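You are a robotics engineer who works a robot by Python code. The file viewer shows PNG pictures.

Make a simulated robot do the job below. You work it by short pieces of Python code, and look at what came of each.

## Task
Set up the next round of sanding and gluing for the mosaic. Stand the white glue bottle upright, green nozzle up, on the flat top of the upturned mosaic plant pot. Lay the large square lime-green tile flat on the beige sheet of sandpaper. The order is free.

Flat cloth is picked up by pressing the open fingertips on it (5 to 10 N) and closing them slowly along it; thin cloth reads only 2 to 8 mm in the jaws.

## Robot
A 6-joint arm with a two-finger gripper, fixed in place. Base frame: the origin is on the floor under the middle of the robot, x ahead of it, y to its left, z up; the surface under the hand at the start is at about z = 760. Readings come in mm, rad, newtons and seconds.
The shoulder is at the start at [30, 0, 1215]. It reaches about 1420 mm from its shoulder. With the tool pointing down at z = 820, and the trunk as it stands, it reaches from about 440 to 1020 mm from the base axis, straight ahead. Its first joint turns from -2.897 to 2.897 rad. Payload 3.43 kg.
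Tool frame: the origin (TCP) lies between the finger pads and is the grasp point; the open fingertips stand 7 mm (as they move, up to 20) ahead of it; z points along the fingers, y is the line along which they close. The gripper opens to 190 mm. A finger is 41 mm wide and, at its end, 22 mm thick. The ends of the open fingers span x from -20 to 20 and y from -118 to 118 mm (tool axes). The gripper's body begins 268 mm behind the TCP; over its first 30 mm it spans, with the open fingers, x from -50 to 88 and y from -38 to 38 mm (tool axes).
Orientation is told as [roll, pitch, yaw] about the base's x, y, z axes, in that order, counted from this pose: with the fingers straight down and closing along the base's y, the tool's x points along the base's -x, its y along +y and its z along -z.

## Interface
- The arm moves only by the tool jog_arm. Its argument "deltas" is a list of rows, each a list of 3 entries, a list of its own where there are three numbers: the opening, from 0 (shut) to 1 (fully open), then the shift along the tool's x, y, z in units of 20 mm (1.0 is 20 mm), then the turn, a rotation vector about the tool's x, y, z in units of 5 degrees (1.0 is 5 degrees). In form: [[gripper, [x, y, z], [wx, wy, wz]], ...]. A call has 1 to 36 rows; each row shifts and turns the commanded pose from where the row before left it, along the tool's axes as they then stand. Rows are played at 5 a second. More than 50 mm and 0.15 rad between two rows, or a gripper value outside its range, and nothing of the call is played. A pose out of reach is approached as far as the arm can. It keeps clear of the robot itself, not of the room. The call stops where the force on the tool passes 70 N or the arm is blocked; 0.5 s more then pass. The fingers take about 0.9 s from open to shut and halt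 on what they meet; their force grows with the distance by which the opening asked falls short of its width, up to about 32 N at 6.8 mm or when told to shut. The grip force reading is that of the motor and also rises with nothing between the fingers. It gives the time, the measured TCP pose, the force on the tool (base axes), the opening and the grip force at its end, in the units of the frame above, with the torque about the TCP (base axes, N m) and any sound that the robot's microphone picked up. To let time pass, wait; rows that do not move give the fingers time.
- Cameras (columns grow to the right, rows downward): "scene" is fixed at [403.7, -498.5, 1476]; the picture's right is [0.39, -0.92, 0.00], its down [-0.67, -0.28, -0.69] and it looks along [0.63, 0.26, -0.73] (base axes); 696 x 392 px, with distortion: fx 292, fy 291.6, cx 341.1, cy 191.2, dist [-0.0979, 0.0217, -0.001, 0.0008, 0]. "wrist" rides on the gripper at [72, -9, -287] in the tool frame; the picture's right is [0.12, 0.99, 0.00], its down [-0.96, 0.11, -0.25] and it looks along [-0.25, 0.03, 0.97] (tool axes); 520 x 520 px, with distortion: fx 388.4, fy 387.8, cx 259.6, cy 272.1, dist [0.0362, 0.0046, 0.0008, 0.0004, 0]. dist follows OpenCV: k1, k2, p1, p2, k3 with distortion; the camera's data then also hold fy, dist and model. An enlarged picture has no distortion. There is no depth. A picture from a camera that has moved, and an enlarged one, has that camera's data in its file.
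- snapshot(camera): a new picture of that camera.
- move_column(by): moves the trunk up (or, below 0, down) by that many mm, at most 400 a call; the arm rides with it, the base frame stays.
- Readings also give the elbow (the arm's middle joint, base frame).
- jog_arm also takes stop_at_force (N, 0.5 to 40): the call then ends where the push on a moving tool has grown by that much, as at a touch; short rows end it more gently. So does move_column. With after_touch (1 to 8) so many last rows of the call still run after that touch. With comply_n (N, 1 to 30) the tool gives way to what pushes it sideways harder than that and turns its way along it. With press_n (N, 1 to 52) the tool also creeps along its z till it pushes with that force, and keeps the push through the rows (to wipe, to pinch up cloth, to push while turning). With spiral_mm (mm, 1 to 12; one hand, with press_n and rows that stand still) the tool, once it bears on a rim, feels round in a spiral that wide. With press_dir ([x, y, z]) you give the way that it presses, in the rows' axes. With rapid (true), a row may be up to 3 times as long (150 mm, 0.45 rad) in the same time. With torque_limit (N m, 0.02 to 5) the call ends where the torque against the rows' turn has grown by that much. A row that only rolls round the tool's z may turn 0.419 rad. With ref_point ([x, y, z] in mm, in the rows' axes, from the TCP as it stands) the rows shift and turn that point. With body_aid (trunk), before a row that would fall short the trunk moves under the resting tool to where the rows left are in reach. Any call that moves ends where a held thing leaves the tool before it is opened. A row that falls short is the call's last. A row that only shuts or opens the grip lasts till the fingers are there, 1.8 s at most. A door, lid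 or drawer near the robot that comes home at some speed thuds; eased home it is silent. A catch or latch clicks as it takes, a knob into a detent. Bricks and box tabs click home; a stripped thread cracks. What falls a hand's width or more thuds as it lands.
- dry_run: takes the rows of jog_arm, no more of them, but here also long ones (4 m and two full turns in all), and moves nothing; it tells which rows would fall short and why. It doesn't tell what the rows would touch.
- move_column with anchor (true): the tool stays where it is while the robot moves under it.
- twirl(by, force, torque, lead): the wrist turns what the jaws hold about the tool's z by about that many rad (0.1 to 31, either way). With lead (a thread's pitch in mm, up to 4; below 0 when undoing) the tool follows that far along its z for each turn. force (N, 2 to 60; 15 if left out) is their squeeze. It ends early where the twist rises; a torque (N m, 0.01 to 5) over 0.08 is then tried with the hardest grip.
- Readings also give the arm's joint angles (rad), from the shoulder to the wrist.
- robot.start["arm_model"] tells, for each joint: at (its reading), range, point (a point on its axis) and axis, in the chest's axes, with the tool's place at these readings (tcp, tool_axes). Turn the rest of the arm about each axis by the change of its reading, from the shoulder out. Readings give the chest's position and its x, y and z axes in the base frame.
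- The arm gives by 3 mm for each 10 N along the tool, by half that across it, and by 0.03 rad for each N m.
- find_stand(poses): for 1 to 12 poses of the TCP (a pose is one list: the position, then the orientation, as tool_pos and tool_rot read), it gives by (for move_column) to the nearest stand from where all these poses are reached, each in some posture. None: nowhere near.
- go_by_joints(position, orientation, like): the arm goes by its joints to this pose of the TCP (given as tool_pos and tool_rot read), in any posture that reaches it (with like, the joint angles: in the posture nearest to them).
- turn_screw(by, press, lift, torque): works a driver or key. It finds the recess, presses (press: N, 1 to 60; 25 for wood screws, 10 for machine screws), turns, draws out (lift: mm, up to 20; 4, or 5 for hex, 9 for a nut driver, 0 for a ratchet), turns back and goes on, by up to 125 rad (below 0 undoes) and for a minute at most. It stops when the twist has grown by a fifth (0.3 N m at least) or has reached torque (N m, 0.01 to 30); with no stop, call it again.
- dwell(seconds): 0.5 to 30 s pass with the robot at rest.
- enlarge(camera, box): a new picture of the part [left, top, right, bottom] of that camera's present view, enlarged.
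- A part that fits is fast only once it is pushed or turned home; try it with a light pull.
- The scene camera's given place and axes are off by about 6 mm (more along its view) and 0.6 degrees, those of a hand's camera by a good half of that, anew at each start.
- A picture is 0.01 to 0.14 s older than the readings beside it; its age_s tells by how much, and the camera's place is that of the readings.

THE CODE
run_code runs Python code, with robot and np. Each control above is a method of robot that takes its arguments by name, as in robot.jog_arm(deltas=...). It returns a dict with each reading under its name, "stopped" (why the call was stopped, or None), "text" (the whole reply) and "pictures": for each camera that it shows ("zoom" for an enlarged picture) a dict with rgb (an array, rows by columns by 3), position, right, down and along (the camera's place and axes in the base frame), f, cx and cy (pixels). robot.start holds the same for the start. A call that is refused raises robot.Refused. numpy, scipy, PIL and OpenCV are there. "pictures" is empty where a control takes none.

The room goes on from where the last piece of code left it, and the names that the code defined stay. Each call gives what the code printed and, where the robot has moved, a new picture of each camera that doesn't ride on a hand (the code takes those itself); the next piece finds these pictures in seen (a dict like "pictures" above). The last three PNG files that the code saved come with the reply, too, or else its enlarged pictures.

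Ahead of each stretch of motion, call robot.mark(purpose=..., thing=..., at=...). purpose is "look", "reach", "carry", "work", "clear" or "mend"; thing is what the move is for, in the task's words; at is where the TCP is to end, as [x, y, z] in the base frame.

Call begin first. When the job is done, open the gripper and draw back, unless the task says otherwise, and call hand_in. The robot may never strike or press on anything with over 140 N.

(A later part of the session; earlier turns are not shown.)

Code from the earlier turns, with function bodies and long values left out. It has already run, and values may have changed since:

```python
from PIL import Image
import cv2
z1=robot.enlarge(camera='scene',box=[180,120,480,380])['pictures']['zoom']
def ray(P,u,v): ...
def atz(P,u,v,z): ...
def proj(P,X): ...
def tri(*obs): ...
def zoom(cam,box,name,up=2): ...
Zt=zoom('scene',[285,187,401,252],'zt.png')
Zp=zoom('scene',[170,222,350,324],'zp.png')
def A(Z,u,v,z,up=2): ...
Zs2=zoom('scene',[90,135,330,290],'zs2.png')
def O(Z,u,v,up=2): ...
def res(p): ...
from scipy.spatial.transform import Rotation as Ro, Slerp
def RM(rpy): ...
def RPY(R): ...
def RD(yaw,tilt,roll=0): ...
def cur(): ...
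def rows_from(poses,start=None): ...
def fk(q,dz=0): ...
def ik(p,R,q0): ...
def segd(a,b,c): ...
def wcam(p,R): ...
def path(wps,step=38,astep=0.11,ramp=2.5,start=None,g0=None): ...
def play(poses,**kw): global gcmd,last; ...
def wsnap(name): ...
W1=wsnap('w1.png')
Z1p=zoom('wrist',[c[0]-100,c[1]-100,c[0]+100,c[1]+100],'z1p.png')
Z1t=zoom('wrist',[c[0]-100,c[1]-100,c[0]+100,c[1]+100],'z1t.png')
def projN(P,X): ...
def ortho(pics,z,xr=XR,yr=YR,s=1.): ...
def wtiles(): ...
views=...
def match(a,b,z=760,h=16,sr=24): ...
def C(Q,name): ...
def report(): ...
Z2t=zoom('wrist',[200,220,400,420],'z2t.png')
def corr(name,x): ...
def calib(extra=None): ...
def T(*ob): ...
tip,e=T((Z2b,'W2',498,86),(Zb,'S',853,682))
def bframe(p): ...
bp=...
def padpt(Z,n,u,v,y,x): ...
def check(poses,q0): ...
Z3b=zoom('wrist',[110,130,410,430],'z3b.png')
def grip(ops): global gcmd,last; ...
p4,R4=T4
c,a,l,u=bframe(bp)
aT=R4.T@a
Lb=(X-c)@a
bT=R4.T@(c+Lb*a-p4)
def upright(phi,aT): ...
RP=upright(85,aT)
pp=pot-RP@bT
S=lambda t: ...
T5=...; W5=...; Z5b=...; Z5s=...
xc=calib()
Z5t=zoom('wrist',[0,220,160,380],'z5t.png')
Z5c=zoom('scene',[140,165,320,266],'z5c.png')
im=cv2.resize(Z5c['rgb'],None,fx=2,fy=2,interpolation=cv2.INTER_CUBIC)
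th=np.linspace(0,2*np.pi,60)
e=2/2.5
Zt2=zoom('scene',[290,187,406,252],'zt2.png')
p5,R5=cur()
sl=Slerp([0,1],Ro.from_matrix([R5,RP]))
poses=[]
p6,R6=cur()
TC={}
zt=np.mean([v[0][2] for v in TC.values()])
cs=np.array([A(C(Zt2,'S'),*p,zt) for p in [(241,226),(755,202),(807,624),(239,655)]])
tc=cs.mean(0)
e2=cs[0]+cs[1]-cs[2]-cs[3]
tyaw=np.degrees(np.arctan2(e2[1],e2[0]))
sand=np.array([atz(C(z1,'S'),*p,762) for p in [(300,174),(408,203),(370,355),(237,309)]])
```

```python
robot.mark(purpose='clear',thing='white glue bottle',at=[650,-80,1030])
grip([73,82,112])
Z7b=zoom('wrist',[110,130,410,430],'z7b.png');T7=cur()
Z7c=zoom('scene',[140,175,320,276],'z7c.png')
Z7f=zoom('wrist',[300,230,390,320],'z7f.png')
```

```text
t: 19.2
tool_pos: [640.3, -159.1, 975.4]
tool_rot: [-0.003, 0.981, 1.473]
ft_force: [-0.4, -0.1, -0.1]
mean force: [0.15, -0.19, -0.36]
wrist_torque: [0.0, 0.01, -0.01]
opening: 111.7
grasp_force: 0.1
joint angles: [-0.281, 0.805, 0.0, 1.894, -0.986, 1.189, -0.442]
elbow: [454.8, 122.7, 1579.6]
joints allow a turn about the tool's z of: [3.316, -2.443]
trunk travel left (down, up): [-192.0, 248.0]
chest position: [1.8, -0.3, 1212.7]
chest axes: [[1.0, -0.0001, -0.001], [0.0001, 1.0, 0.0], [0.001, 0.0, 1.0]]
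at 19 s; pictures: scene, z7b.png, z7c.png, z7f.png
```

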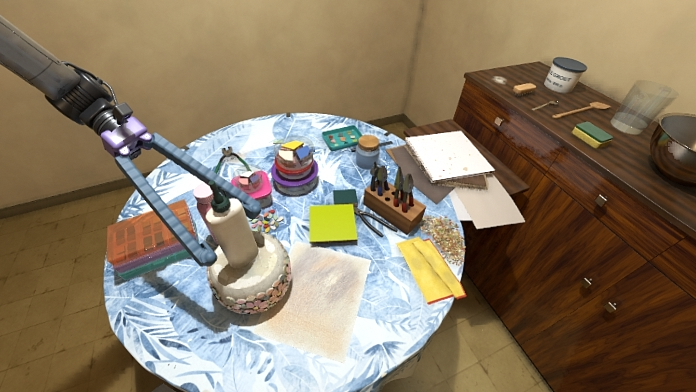

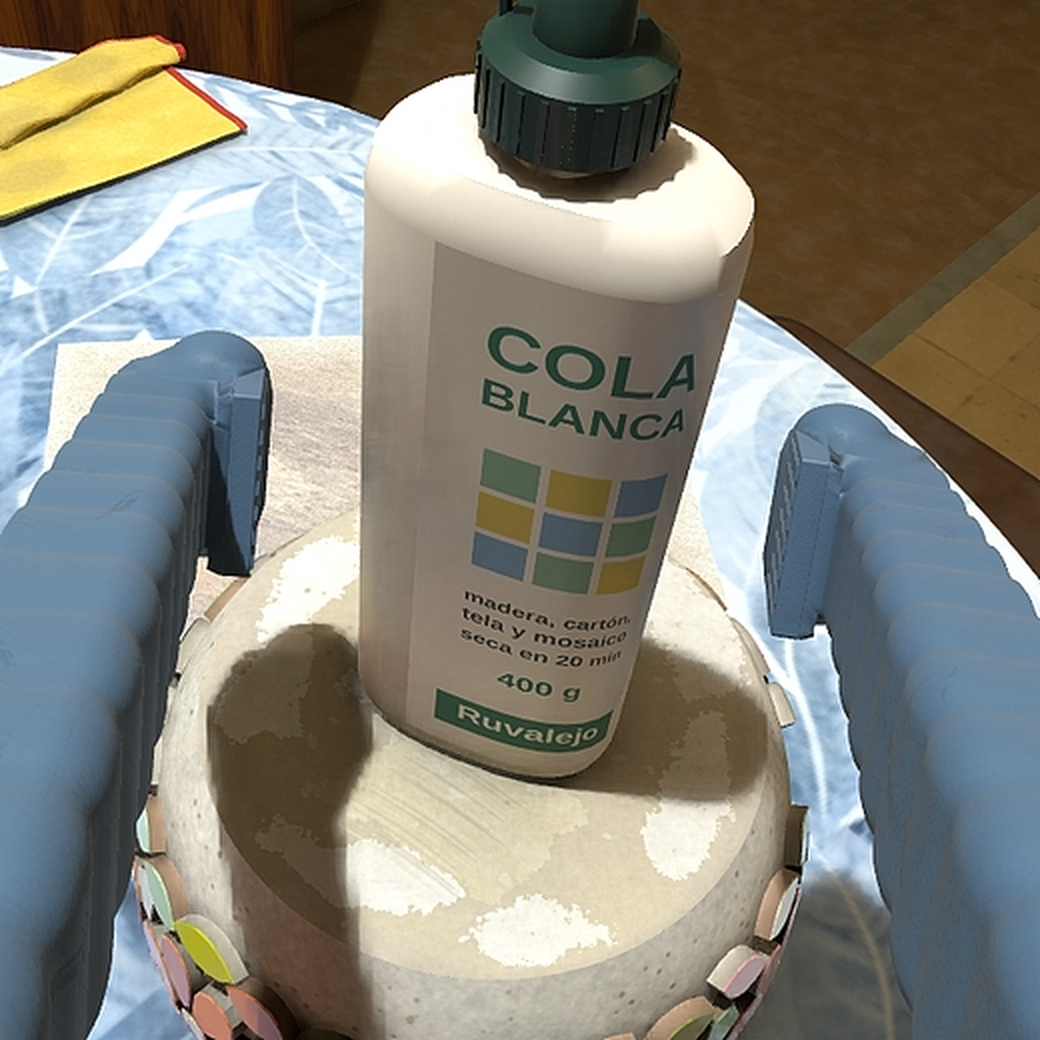

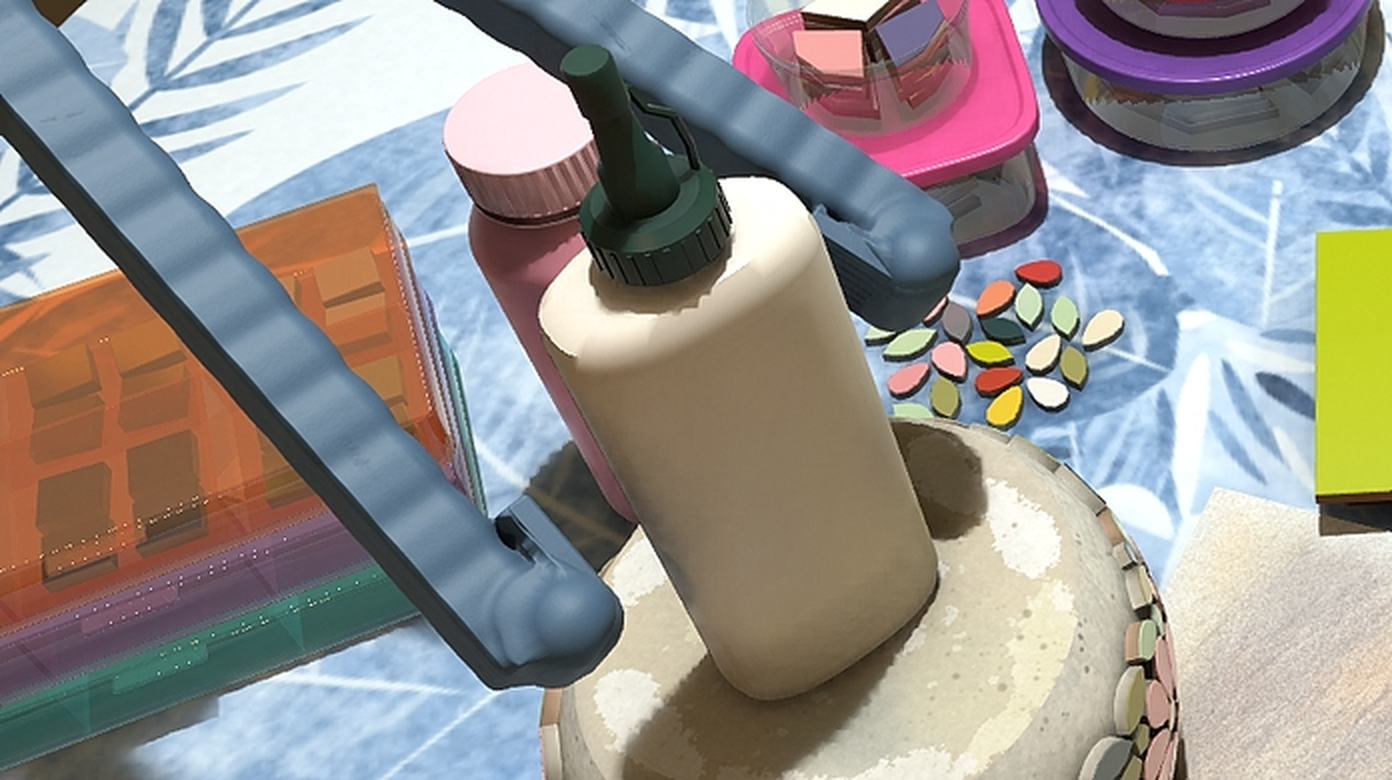

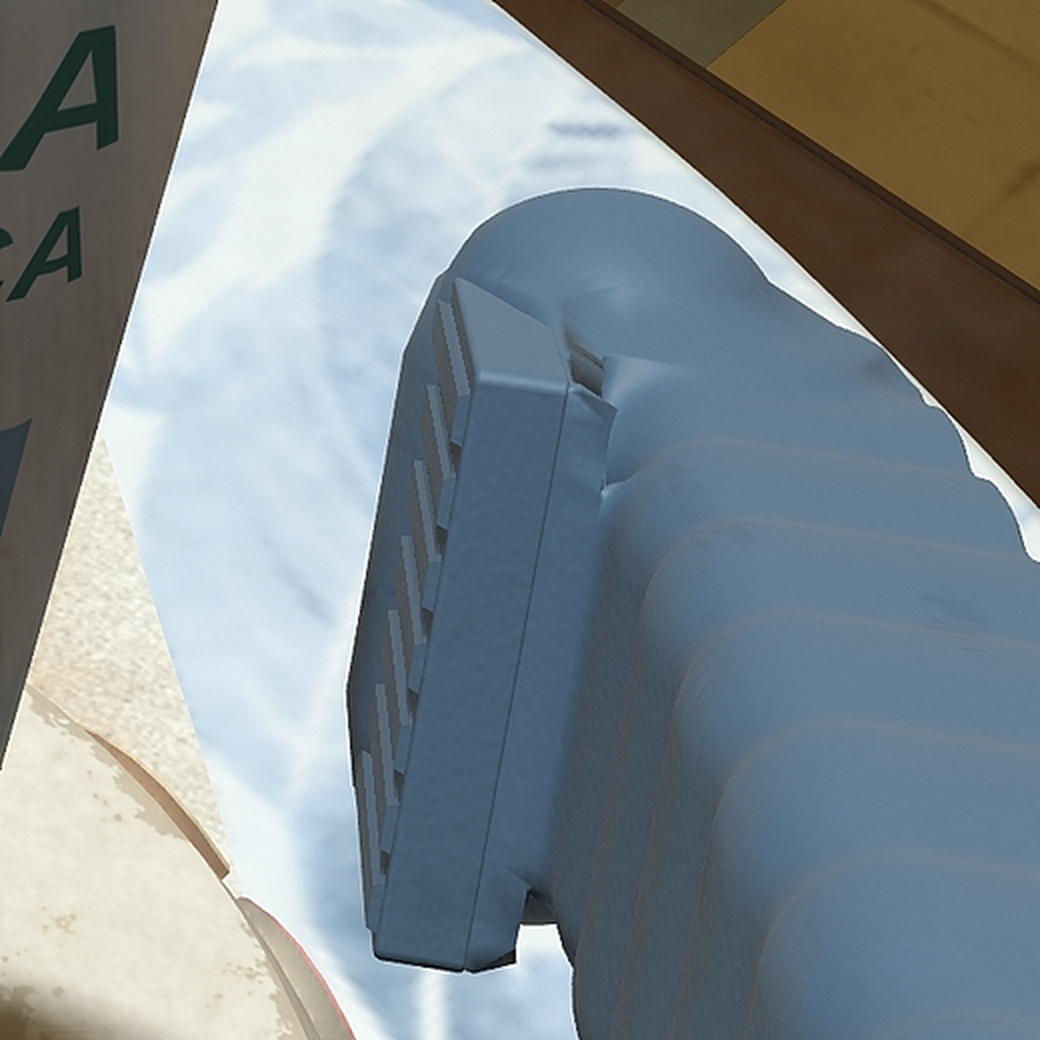

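```python
Z7g=zoom('scene',[200,185,316,250],'z7g.png')
im=Image.fromarray(Z7g['rgb']).crop((240,60,440,220)).resize((1200,960),Image.LANCZOS);im.save('z7g.png')
Z7h=zoom('wrist',[140,215,230,305],'z7h.png')
print('pink',T((W5,'W5',262,1025),(Z7c,'S',523,128)))
print('stack',T((W1,'W1',452,778),(Zs2,'S',1133,85)))
print('pinkbox',T((W1,'W1',641,697),(Zs2,'S',922,214)))
obst={'glue':((641,-164),38,1060),'nozzle':((641,-164),20,1132),'pot':((641,-164),112,882),'pink':((722,-5),40,968),'stack':((1030,-65),80,950),'pinkbox':((895,10),80,900),'block':((1040,-370),60,930),'block2':((1000,-460),60,930),'boxes':((600,140),140,872)}
def handpts(g):
    out=[]
    for s in(-1,1):
        for t in np.linspace(0,1,12):
            for x in(-21,21):
                for w in(0,30): out.append([x,s*((g/2+w)*(1-t)+(15+w)*t),18-290*t])
    for z in(-268,-330,-415):
        for x in(-60,0,95):
            for y in(-55,0,55): out.append([x,y,z])
    return np.array(out)
def clear(poses,extra=None):
    best={k:(1e9,0) for k in obst}
    for i,(p,R,g) in enumerate(poses):
        H=handpts(g) if extra is None else np.r_[handpts(g),extra];X=p+H@R.T
        for k,(cc,r,h) in obst.items():
            d=np.hypot(np.maximum(0,np.linalg.norm(X[:,:2]-cc,axis=1)-r),np.maximum(0,X[:,2]-h)).min()
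            if d<best[k][0]: best[k]=(round(float(d)),i)
    print(best)
p7,R7=cur();RT=RD(26.7,0);sl=Slerp([0,1],Ro.from_matrix([R7,RT]));S=lambda t:sl(t).as_matrix()
tc=np.array([885.5,-280.3,787.2])
wp=[(p7-75*R7[:,2],R7,122),([700,-72,1035],S(.1),130),([805,-115,1015],S(.48),145),([872,-235,925],S(.9),156),(tc+[0,0,62],RT,158)]
poses=path(wp,step=36,astep=.11);print(len(poses));clear(poses)
print(robot.dry_run(deltas=rows_from(poses))['text'])
```

```text
pink (array([716.675, -11.93 , 968.272]), [0.6449086703713263, 0.644908670371177])
stack (array([1067.02 ,  -55.292,  856.654]), [0.6237311553962159, 0.623731155396116])
pinkbox (array([887.718,   2.649, 861.536]), [1.518861830332874, 1.518861830332936])
19
{'glue': (13, 0), 'nozzle': (31, 0), 'pot': (49, 14), 'pink': (12, 9), 'stack': (100, 9), 'pinkbox': (71, 13), 'block': (27, 18), 'block2': (43, 18), 'boxes': (133, 7)}
every row is in reach
at 19 s; pictures: scene, z7g.png, z7h.png
```

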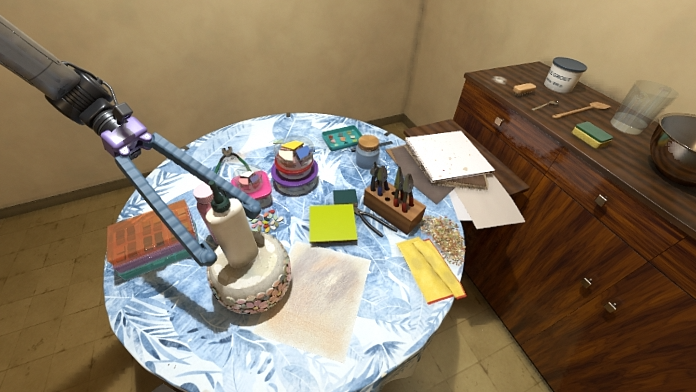

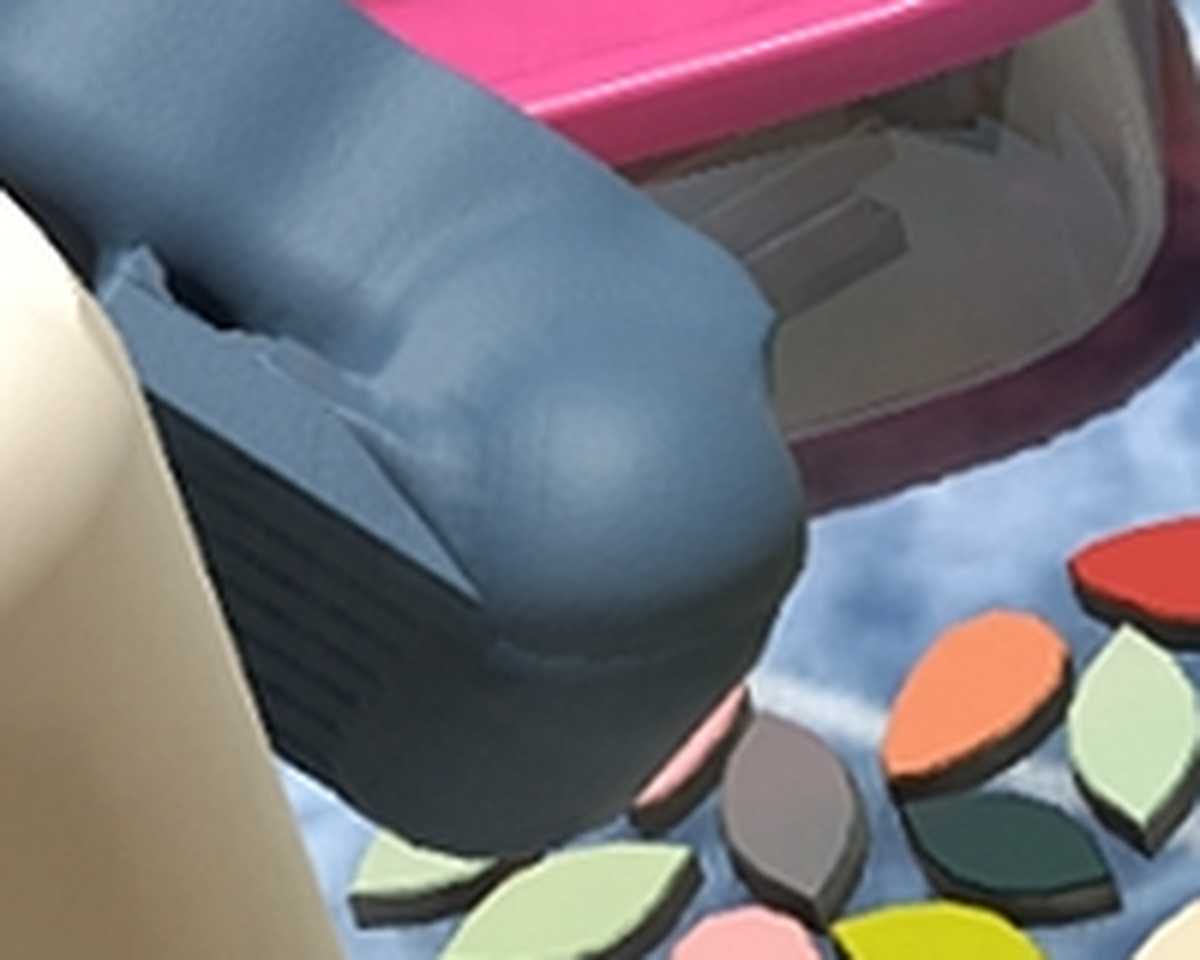

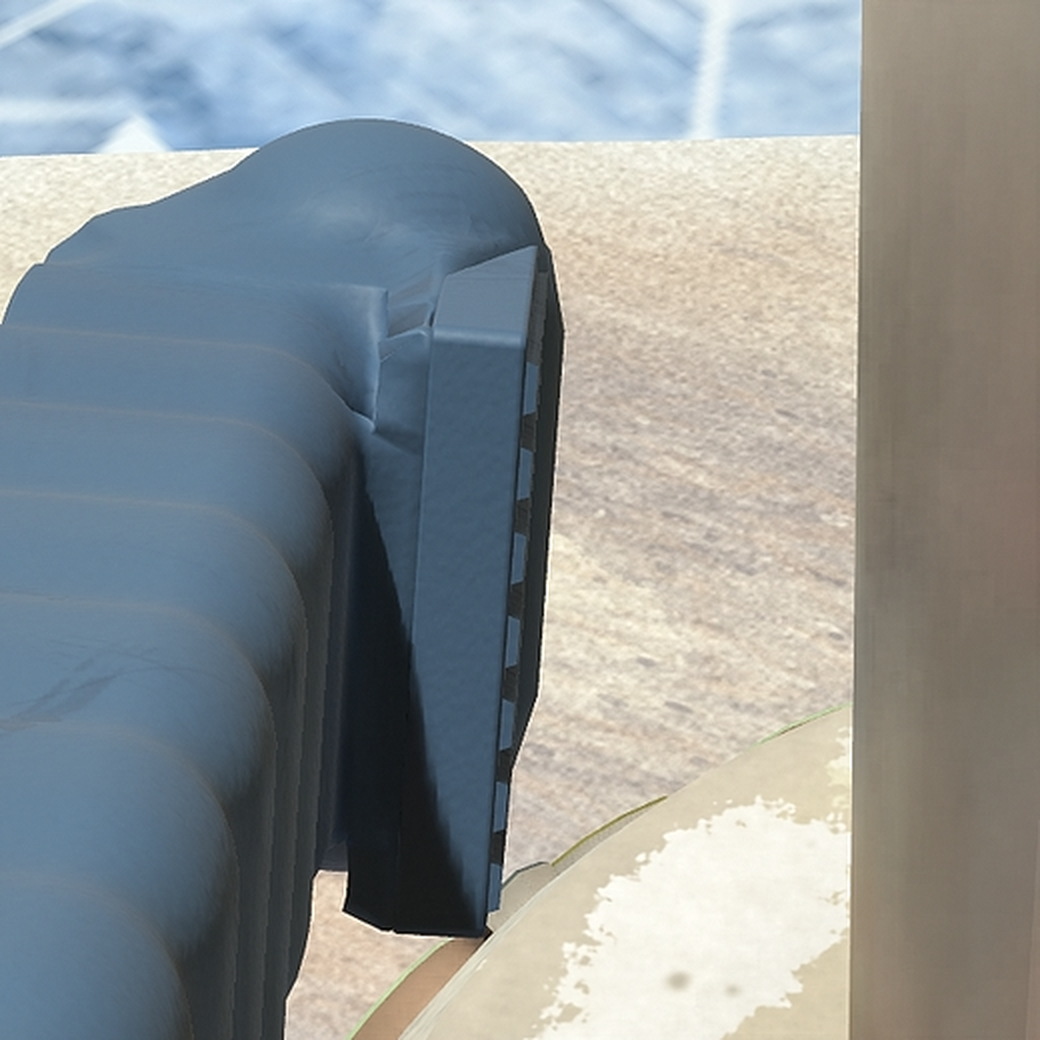

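```python
views['W7']=dict(pics=[Z7b],base=Z7b,tool=T7)
for n,a_,b_ in [('distal',(Z7g,'S',480+482/3,120+605/3),(Z7h,'W7',537,245)),('prox back',(Z7g,'S',480+100/3,120+300/3),(Z7h,'W7',436,335)),('prox in',(Z7c,'S',527,494),(Z7f,'W7',476,376))]:
    X,e=T(a_,b_);print(n,R7.T@(X-p7),e)
del views['W7']
obst['pink']=((718,-10),38,970)
wp=[(p7-80*R7[:,2]+[0,0,8],R7,122),([705,-74,1052],S(.1),130),([815,-120,1035],S(.48),145),([874,-238,935],S(.9),156),(tc+[0,0,62],RT,158)]
poses=path(wp,step=36,astep=.11);print(len(poses));clear(path(wp,step=8)[10:])
```

```text
distal [ 18.245 -58.545   0.442] [0.7124442347554477, 0.712444234755257]
prox back [ 17.426 -58.433 -29.079] [0.003607566082027659, 0.003607566081993337]
prox in [ 17.522  52.283 -28.835] [0.799877230350703, 0.7998772303506316]
20
{'glue': (34, 0), 'nozzle': (52, 0), 'pot': (53, 48), 'pink': (30, 25), 'stack': (108, 25), 'pinkbox': (77, 42), 'block': (27, 59), 'block2': (43, 59), 'boxes': (153, 18)}
at 19 s; pictures: none, as the robot has not moved
```

```python
def symz(Z,Tp,a_,b_):
    p,R=Tp;t=R@xc[6:9];Rc=Ro.from_rotvec(R@xc[9:12]/1000).as_matrix();L=[]
    for uv in(a_,b_):
        o,d=ray(*O(Z,*uv));o=R.T@(o+t-p);d=R.T@Rc@d;L.append(d/d[2])
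    s=-2*o[0]/(L[0][0]+L[1][0]);return o+s*L[0],o+s*L[1]
print(symz(Z7f,T7,(476,376),(373,957)),symz(Z7f,T7,(403,352),(347,690)),symz(Z7f,T7,(445,275),(353,780)))
print(symz(Z7h,T7,(527,342),(484,935)),symz(Z7h,T7,(563,330),(540,690)),symz(Z7h,T7,(546,248),(515,770)))
robot.mark(purpose='clear',thing='white glue bottle',at=wp[0][0].tolist())
play(path(wp[:1],step=32,ramp=1.5))
robot.mark(purpose='reach',thing='large square lime-green tile',at=(tc+[0,0,5]).tolist())
play(path(wp[1:],step=36,astep=.11))
W8=wsnap('w8.png');views['W8']=dict(pics=[W8]+wtiles(),base=W8,tool=cur())
Z8t=zoom('wrist',[120,100,400,380],'z8t.png')
Z8s=zoom('scene',[270,165,420,250],'z8s.png')
```

```text
(array([ 18.13 ,  52.13 , -32.794]), array([-18.13 ,  51.968, -32.794])) (array([11.805, 55.641,  2.792]), array([-11.805,  55.698,   2.792])) (array([17.583, 57.169,  1.144]), array([-17.583,  56.75 ,   1.144]))
(array([ 18.159, -52.676, -31.691]), array([-18.159, -52.812, -31.691])) (array([ 12.273, -56.071,   1.977]), array([-12.273, -55.909,   1.977])) (array([ 17.732, -57.39 ,   1.036]), array([-17.732, -57.044,   1.036]))
t: 20.7
tool_pos: [647.4, -93.0, 1028.9]
tool_rot: [0.0, 0.98, 1.478]
ft_force: [-0.6, -0.5, -0.2]
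wrist_torque: [0.02, 0.02, 0.02]
opening: 121.3
grasp_force: 0.0
joint angles: [-0.368, 0.754, 0.0, 1.817, -0.883, 1.297, -0.525]
elbow: [422.6, 151.3, 1598.9]
joints allow a turn about the tool's z of: [3.491, -2.443]
trunk travel left (down, up): [-192.0, 248.0]
chest position: [1.9, -0.4, 1212.7]
chest axes: [[1.0, -0.0001, -0.001], [0.0001, 1.0, 0.0], [0.001, 0.0, 1.0]]
t: 24.7
tool_pos: [884.5, -279.6, 850.2]
tool_rot: [-0.003, -0.003, 0.463]
ft_force: [-0.3, -0.4, 0.3]
wrist_torque: [0.02, 0.04, 0.02]
opening: 157.7
grasp_force: 0.0
joint angles: [0.316, 1.035, 0.0, 1.119, -0.002, 0.983, -0.778]
elbow: [518.8, -158.1, 1466.1]
joints allow a turn about the tool's z of: [3.665, -2.094]
trunk travel left (down, up): [-192.0, 248.0]
chest position: [1.9, -0.4, 1212.7]
chest axes: [[1.0, 0.0, -0.0011], [0.0, 1.0, 0.0], [0.0011, 0.0, 1.0]]
at 25 s; pictures: scene, w8.png, z8t.png, z8s.png
```

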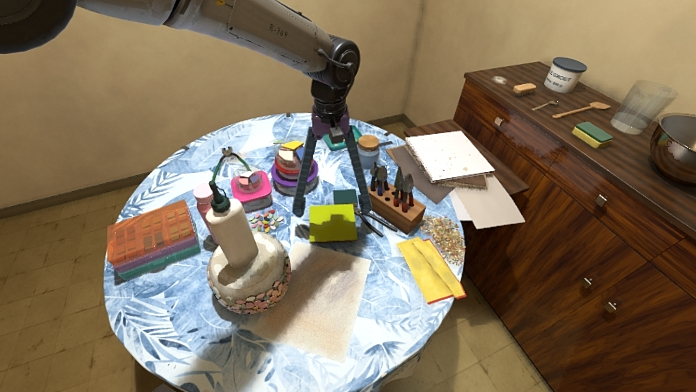

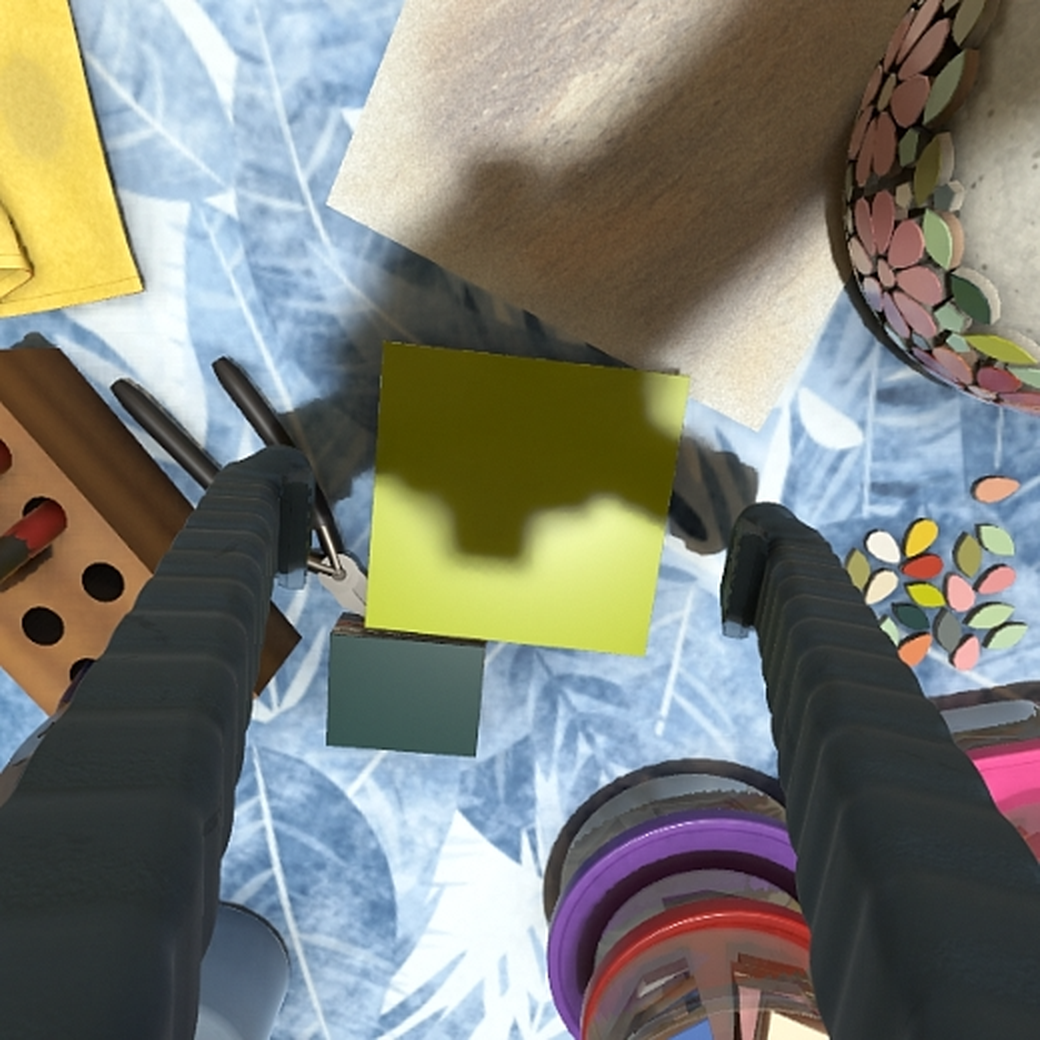

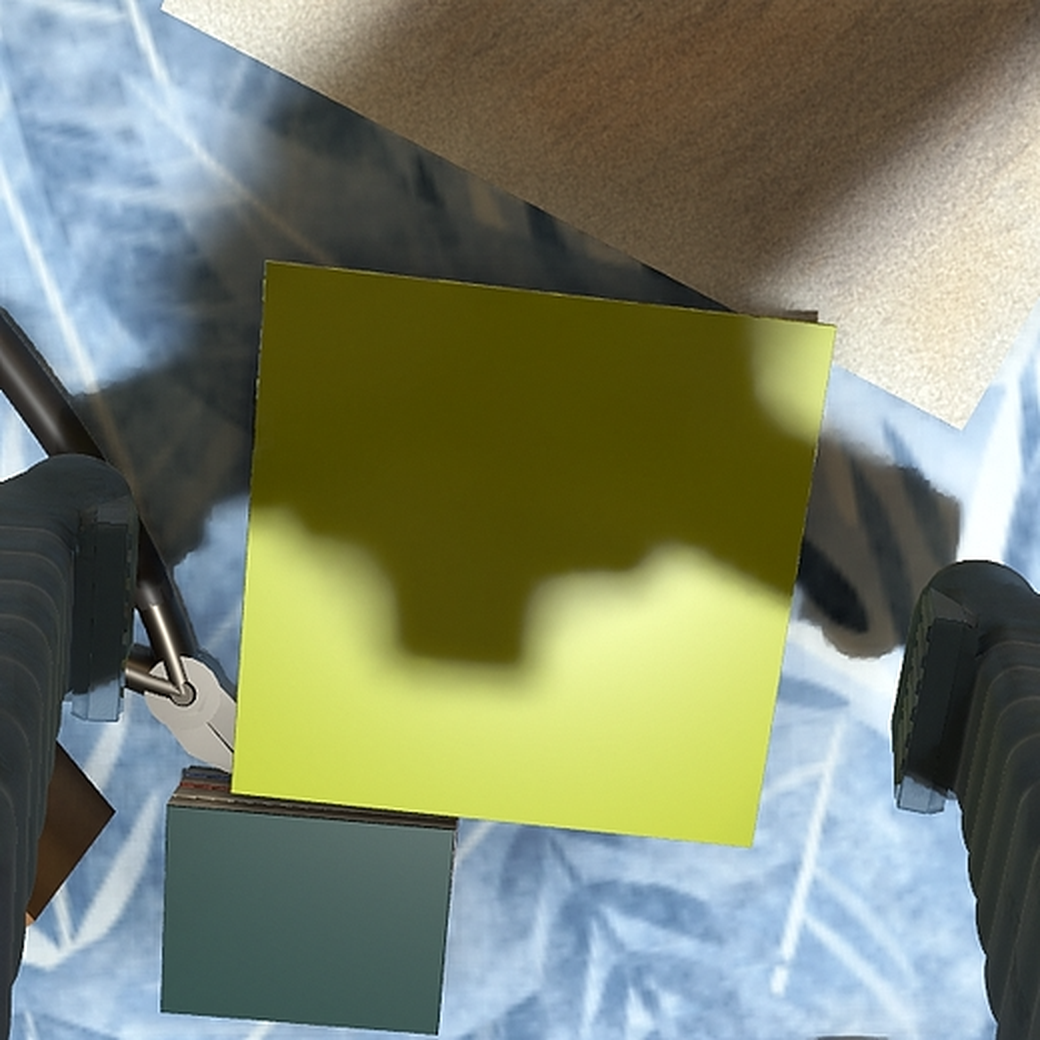

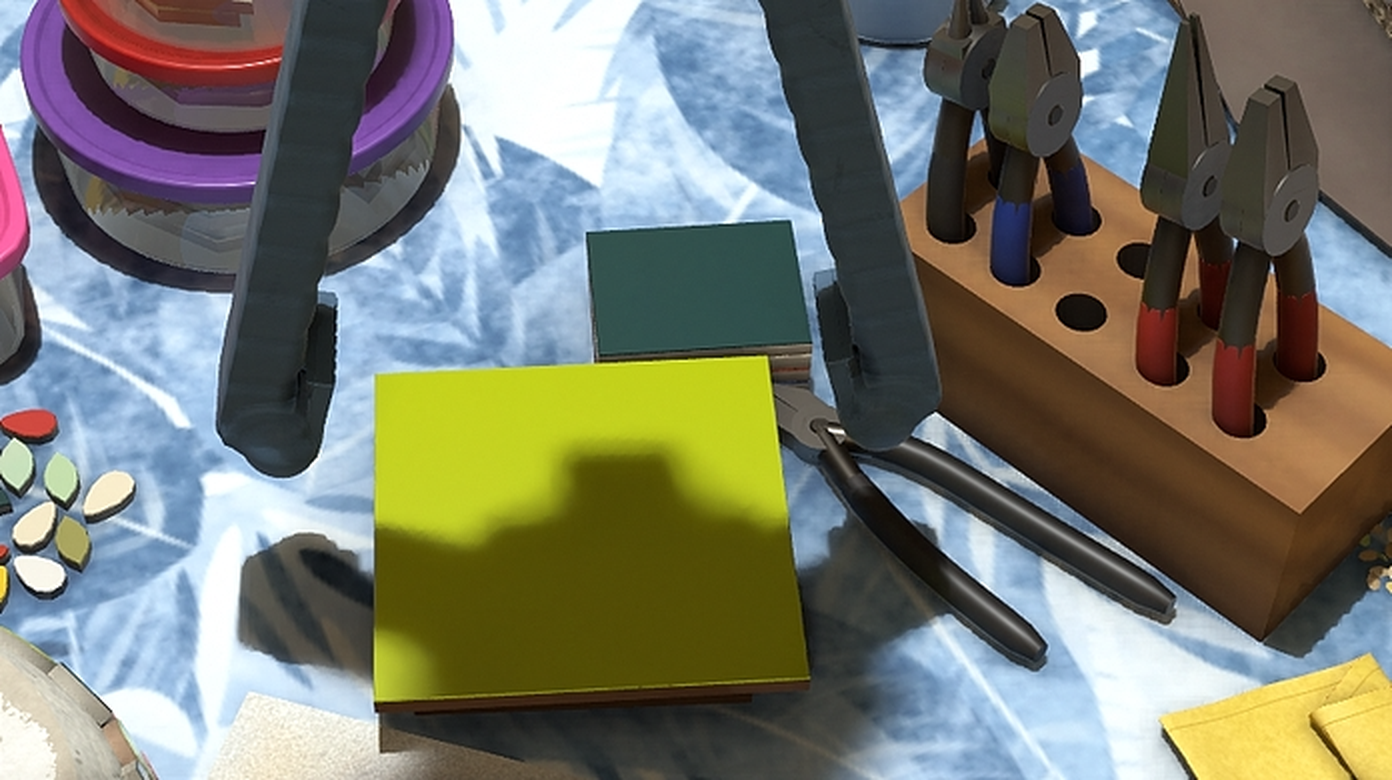

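```python
xc=calib();p8,R8=cur()
TC['NR']=T((Z2t,'W2',443,277),(Z8t,'W8',266,261),(Zt2,'S',807,624),(Z5t,'W5',636,224),(Z3b,'W3',671,612))
TC['FL']=T((Z2t,'W2',597,695),(Z8t,'W8',752,848),(Zt2,'S',241,226),(Z5t,'W5',54,943),(Z3b,'W3',760,891))
TC['FR']=T((Z2t,'W2',179,546),(Z8t,'W8',232,792),(Zt2,'S',755,202),(Z3b,'W3',432,786))
TC['NL']=T((Z8t,'W8',836,326),(Zt2,'S',239,655))
for k,v in TC.items(): print(k,v[0],np.round(v[1],2))
zt=np.mean([v[0][2] for v in TC.values()])
cs=np.array([A(C(Z8t,'W8'),*p,zt) for p in [(752,848),(232,792),(266,261),(836,326)]])
tc=cs.mean(0);e2=cs[0]+cs[1]-cs[2]-cs[3];tyaw=np.degrees(np.arctan2(e2[1],e2[0]));print(tc,tyaw,[np.linalg.norm(cs[i]-cs[(i+1)%4]) for i in range(4)])
def atx(Z,u,v,x,Tp):
    p,R=Tp;o,d=ray(*O(C(Z,'S'),u,v));o=R.T@(o-p);d=R.T@d;return o+d*(x-o[0])/d[0]
print('bulb',atx(Z8s,282,439,10,(p8,R8)),atx(Z8s,878,412,10,(p8,R8)))
print('pad top',atx(Z8s,334,384,18,(p8,R8)),atx(Z8s,335,293,-18,(p8,R8)),atx(Z8s,814,272,-18,(p8,R8)))
print(symz(Z8t,(p8,R8),(929,618),(897,809)))
Z8f=zoom('scene',[277,177,393,242],'z8f.png')
im=np.clip(255*(Z8f['rgb']/255.)**.55,0,255).astype(np.uint8)
Image.fromarray(im[110:260,80:600]).resize((1560,450),Image.LANCZOS).save('z8f.png')
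print('plier',T((Z8t,'W8',185,692),(Zt2,'S',820,293)),T((Z8t,'W8',147,607),(Zt2,'S',843,320)))
```

```text
[ -0.068  -3.926   2.778 -10.234  -7.072   2.689  -1.598  -0.443  -0.307
  -2.359  -3.012   2.738 761.728] 
 [[ 0.162 -0.219 -0.694  0.672  0.838 -0.081]
 [-0.373  0.29   0.113 -0.259 -0.857 -0.485]
 [ 0.602 -0.065  0.343  1.188  0.297  0.204]
 [-0.399  0.022 -0.344 -0.36  -0.011  0.33 ]
 [ 0.031  0.144  0.038  0.251  0.185  0.344]
 [-0.02  -0.072  0.443 -0.424 -0.067 -0.362]] 
sd [1.45  1.177 1.336 0.368 0.4   1.319 0.807 1.154 1.134 0.804 0.693 1.359
 0.841]
{('S', 'W0'): (193, 0.27), ('S', 'W1'): (220, 0.26), ('W0', 'W1'): (135, 0.19), ('S', 'W2'): (48, 0.24), ('W0', 'W2'): (6, 0.41), ('W1', 'W2'): (61, 0.26), ('S', 'W3'): (34, 0.3), ('S', 'W5'): (17, 0.45), ('W0', 'W3'): (3, 0.31), ('W1', 'W3'): (35, 0.28), ('W1', 'W5'): (7, 0.53), ('W2', 'W3'): (46, 0.19), ('W2', 'W5'): (4, 0.38), ('W3', 'W5'): (1, 0.29), ('S', 'W8'): (56, 0.26), ('W0', 'W8'): (2, 0.37), ('W1', 'W8'): (55, 0.21), ('W2', 'W8'): (22, 0.26), ('W3', 'W8'): (14, 0.23), ('W5', 'W8'): (19, 0.15)}
NR [ 857.027 -370.301  786.571] [0.21 0.23 0.16 0.18 0.14]
FL [ 913.974 -189.021  786.842] [0.73 0.8  1.19 0.65 1.51]
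FR [ 975.376 -310.223  787.049] [0.39 0.5  0.89 0.59]
NL [ 795.829 -249.928  786.429] [0.26 0.26]
[ 885.937 -279.732  786.723] 27.036888755808892 [np.float64(135.4850424096548), np.float64(133.2426827448122), np.float64(135.4027763925875), np.float64(133.66767790711953)]
bulb [10.    90.655  2.63 ] [ 10.    -93.268   2.216]
pad top [ 18.     71.861 -31.666] [-18.     72.258 -32.059] [-18.    -74.434 -32.652]
(array([ 18.442,  71.22 , -33.158]), array([-18.442,  72.192, -33.158]))
plier (array([ 964.623, -334.149,  773.045]), [0.19429538584408973, 0.19429538584408365]) (array([ 940.225, -349.963,  798.116]), [1.7506360601303652, 1.7506360601304767])
at 25 s; pictures: z8f.png
```

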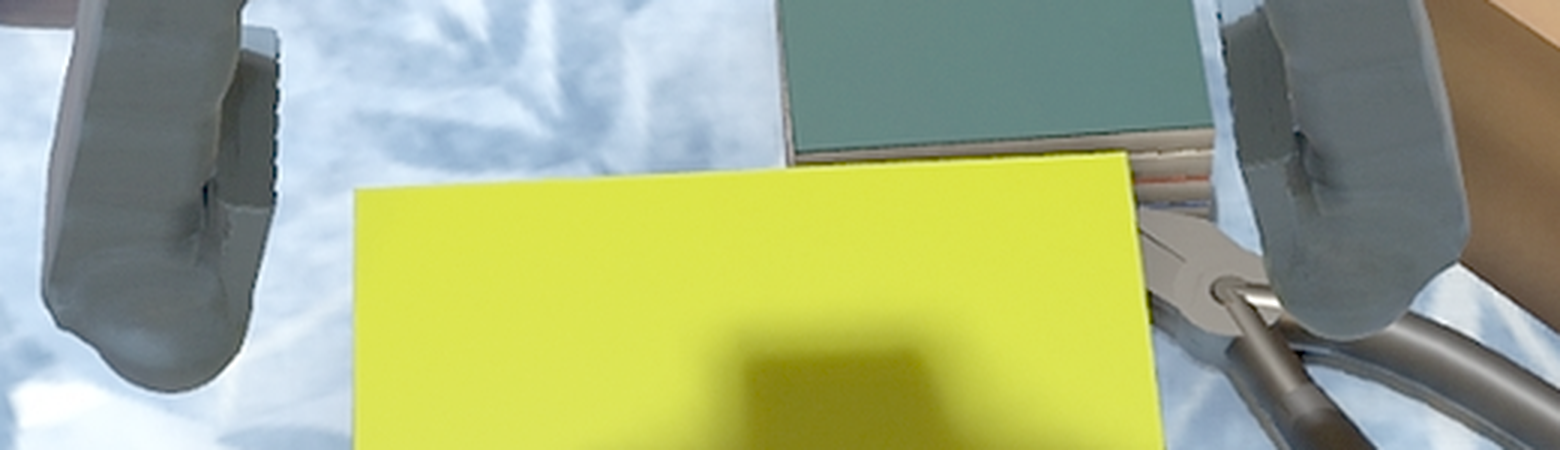

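```python
RT=RD(26.9,0);GT=np.array([885.7,-279.9,791.0])
robot.mark(purpose='reach',thing='large square lime-green tile',at=GT.tolist())
play(path([(GT,RT,150)],step=15,ramp=3))
Z9t=zoom('wrist',[110,120,410,420],'z9t.png');T9=cur()
Z9s=zoom('scene',[277,190,393,255],'z9s.png')
```

```text
t: 26.6
tool_pos: [885.3, -280.3, 791.2]
tool_rot: [0.001, 0.005, 0.471]
ft_force: [0.2, -0.1, 0.5]
wrist_torque: [-0.01, 0.01, 0.0]
opening: 149.8
grasp_force: 0.1
joint angles: [0.316, 1.105, 0.0, 1.11, -0.003, 0.929, -0.784]
elbow: [534.3, -164.3, 1431.5]
joints allow a turn about the tool's z of: [3.665, -2.094]
trunk travel left (down, up): [-192.0, 248.0]
chest position: [2.0, -0.5, 1212.7]
chest axes: [[1.0, 0.0, -0.0012], [0.0, 1.0, 0.0001], [0.0012, -0.0001, 1.0]]
at 27 s; pictures: scene, z9t.png, z9s.png
```

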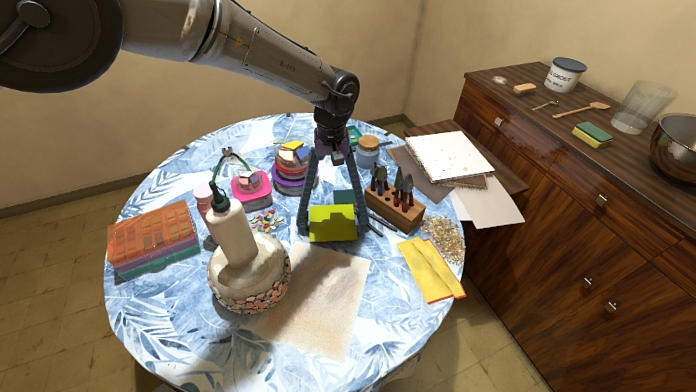

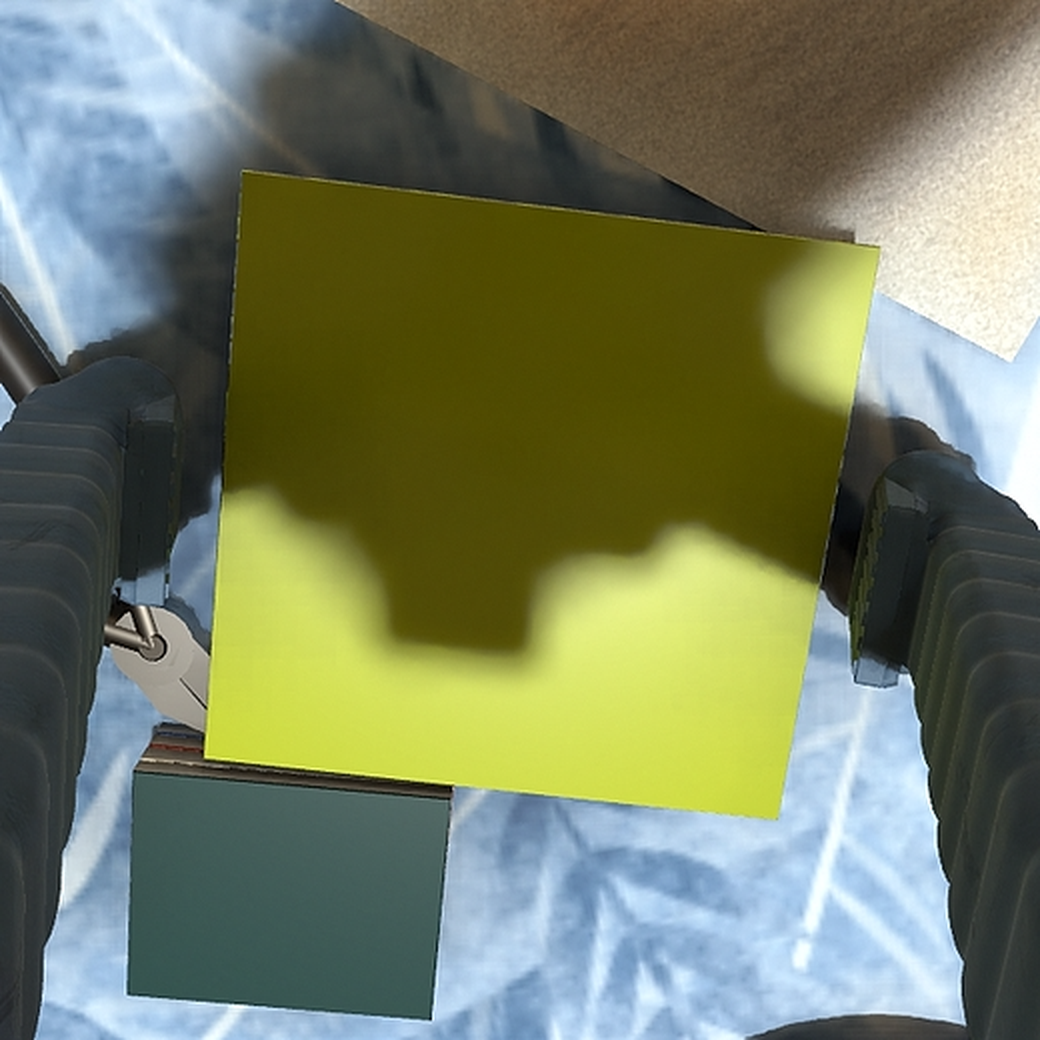

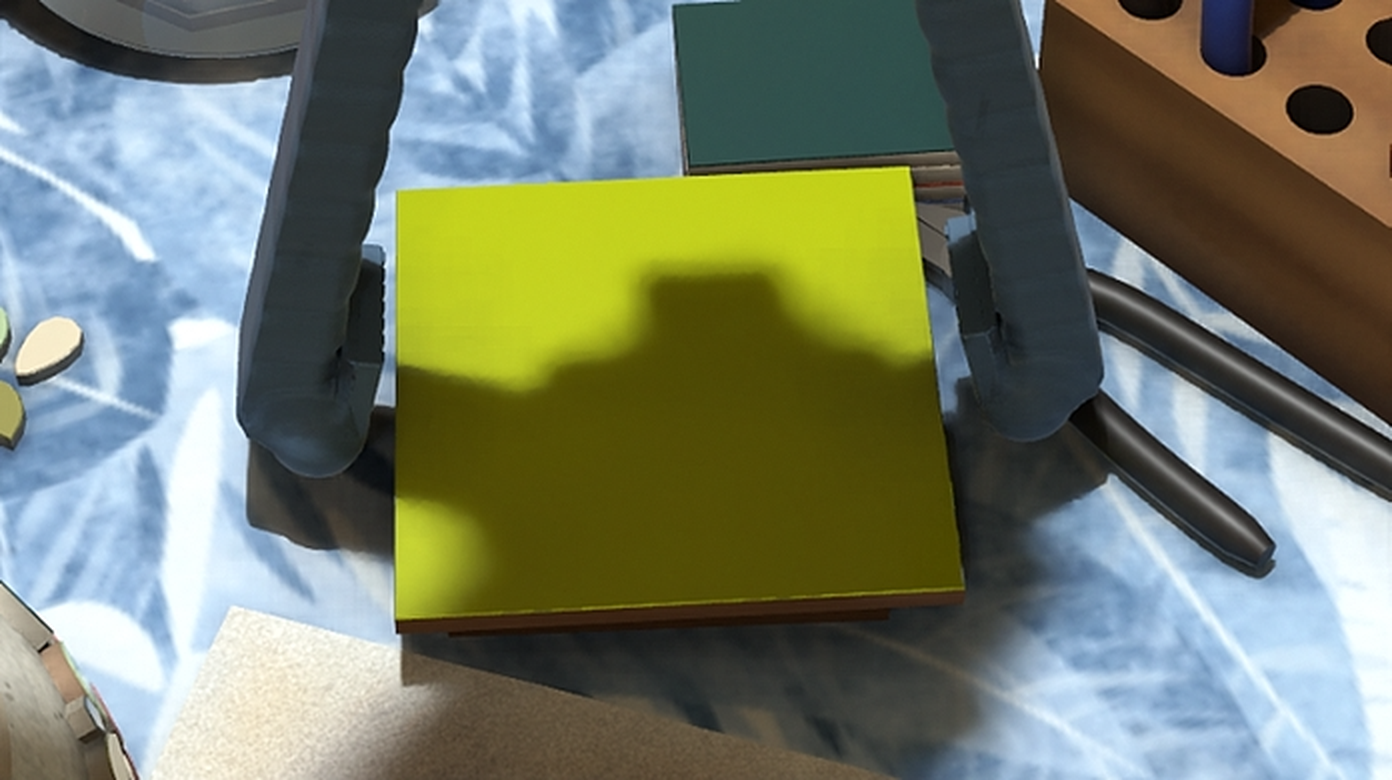

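```python
grip([138,118])
Z10t=zoom('wrist',[110,120,410,420],'z10t.png');T10=cur()
Z10s=zoom('scene',[277,190,393,255],'z10s.png')
```

```text
t: 27.6
tool_pos: [886.4, -280.2, 801.0]
tool_rot: [0.0, -0.002, 0.472]
ft_force: [-3.2, 2.1, 17.2]
mean force: [-0.99, 0.74, 6.56]
wrist_torque: [0.07, 0.05, -0.07]
opening: 118.9
grasp_force: 3.0
joint angles: [0.318, 1.098, 0.0, 1.107, 0.0, 0.939, -0.791]
elbow: [531.1, -163.0, 1437.0]
joints allow a turn about the tool's z of: [3.665, -2.094]
trunk travel left (down, up): [-192.0, 248.0]
chest position: [-1.7, 0.6, 1213.0]
chest axes: [[1.0, 0.0, 0.0], [0.0, 1.0, -0.0004], [0.0, 0.0004, 1.0]]
at 28 s; pictures: scene, z10t.png, z10s.png
```

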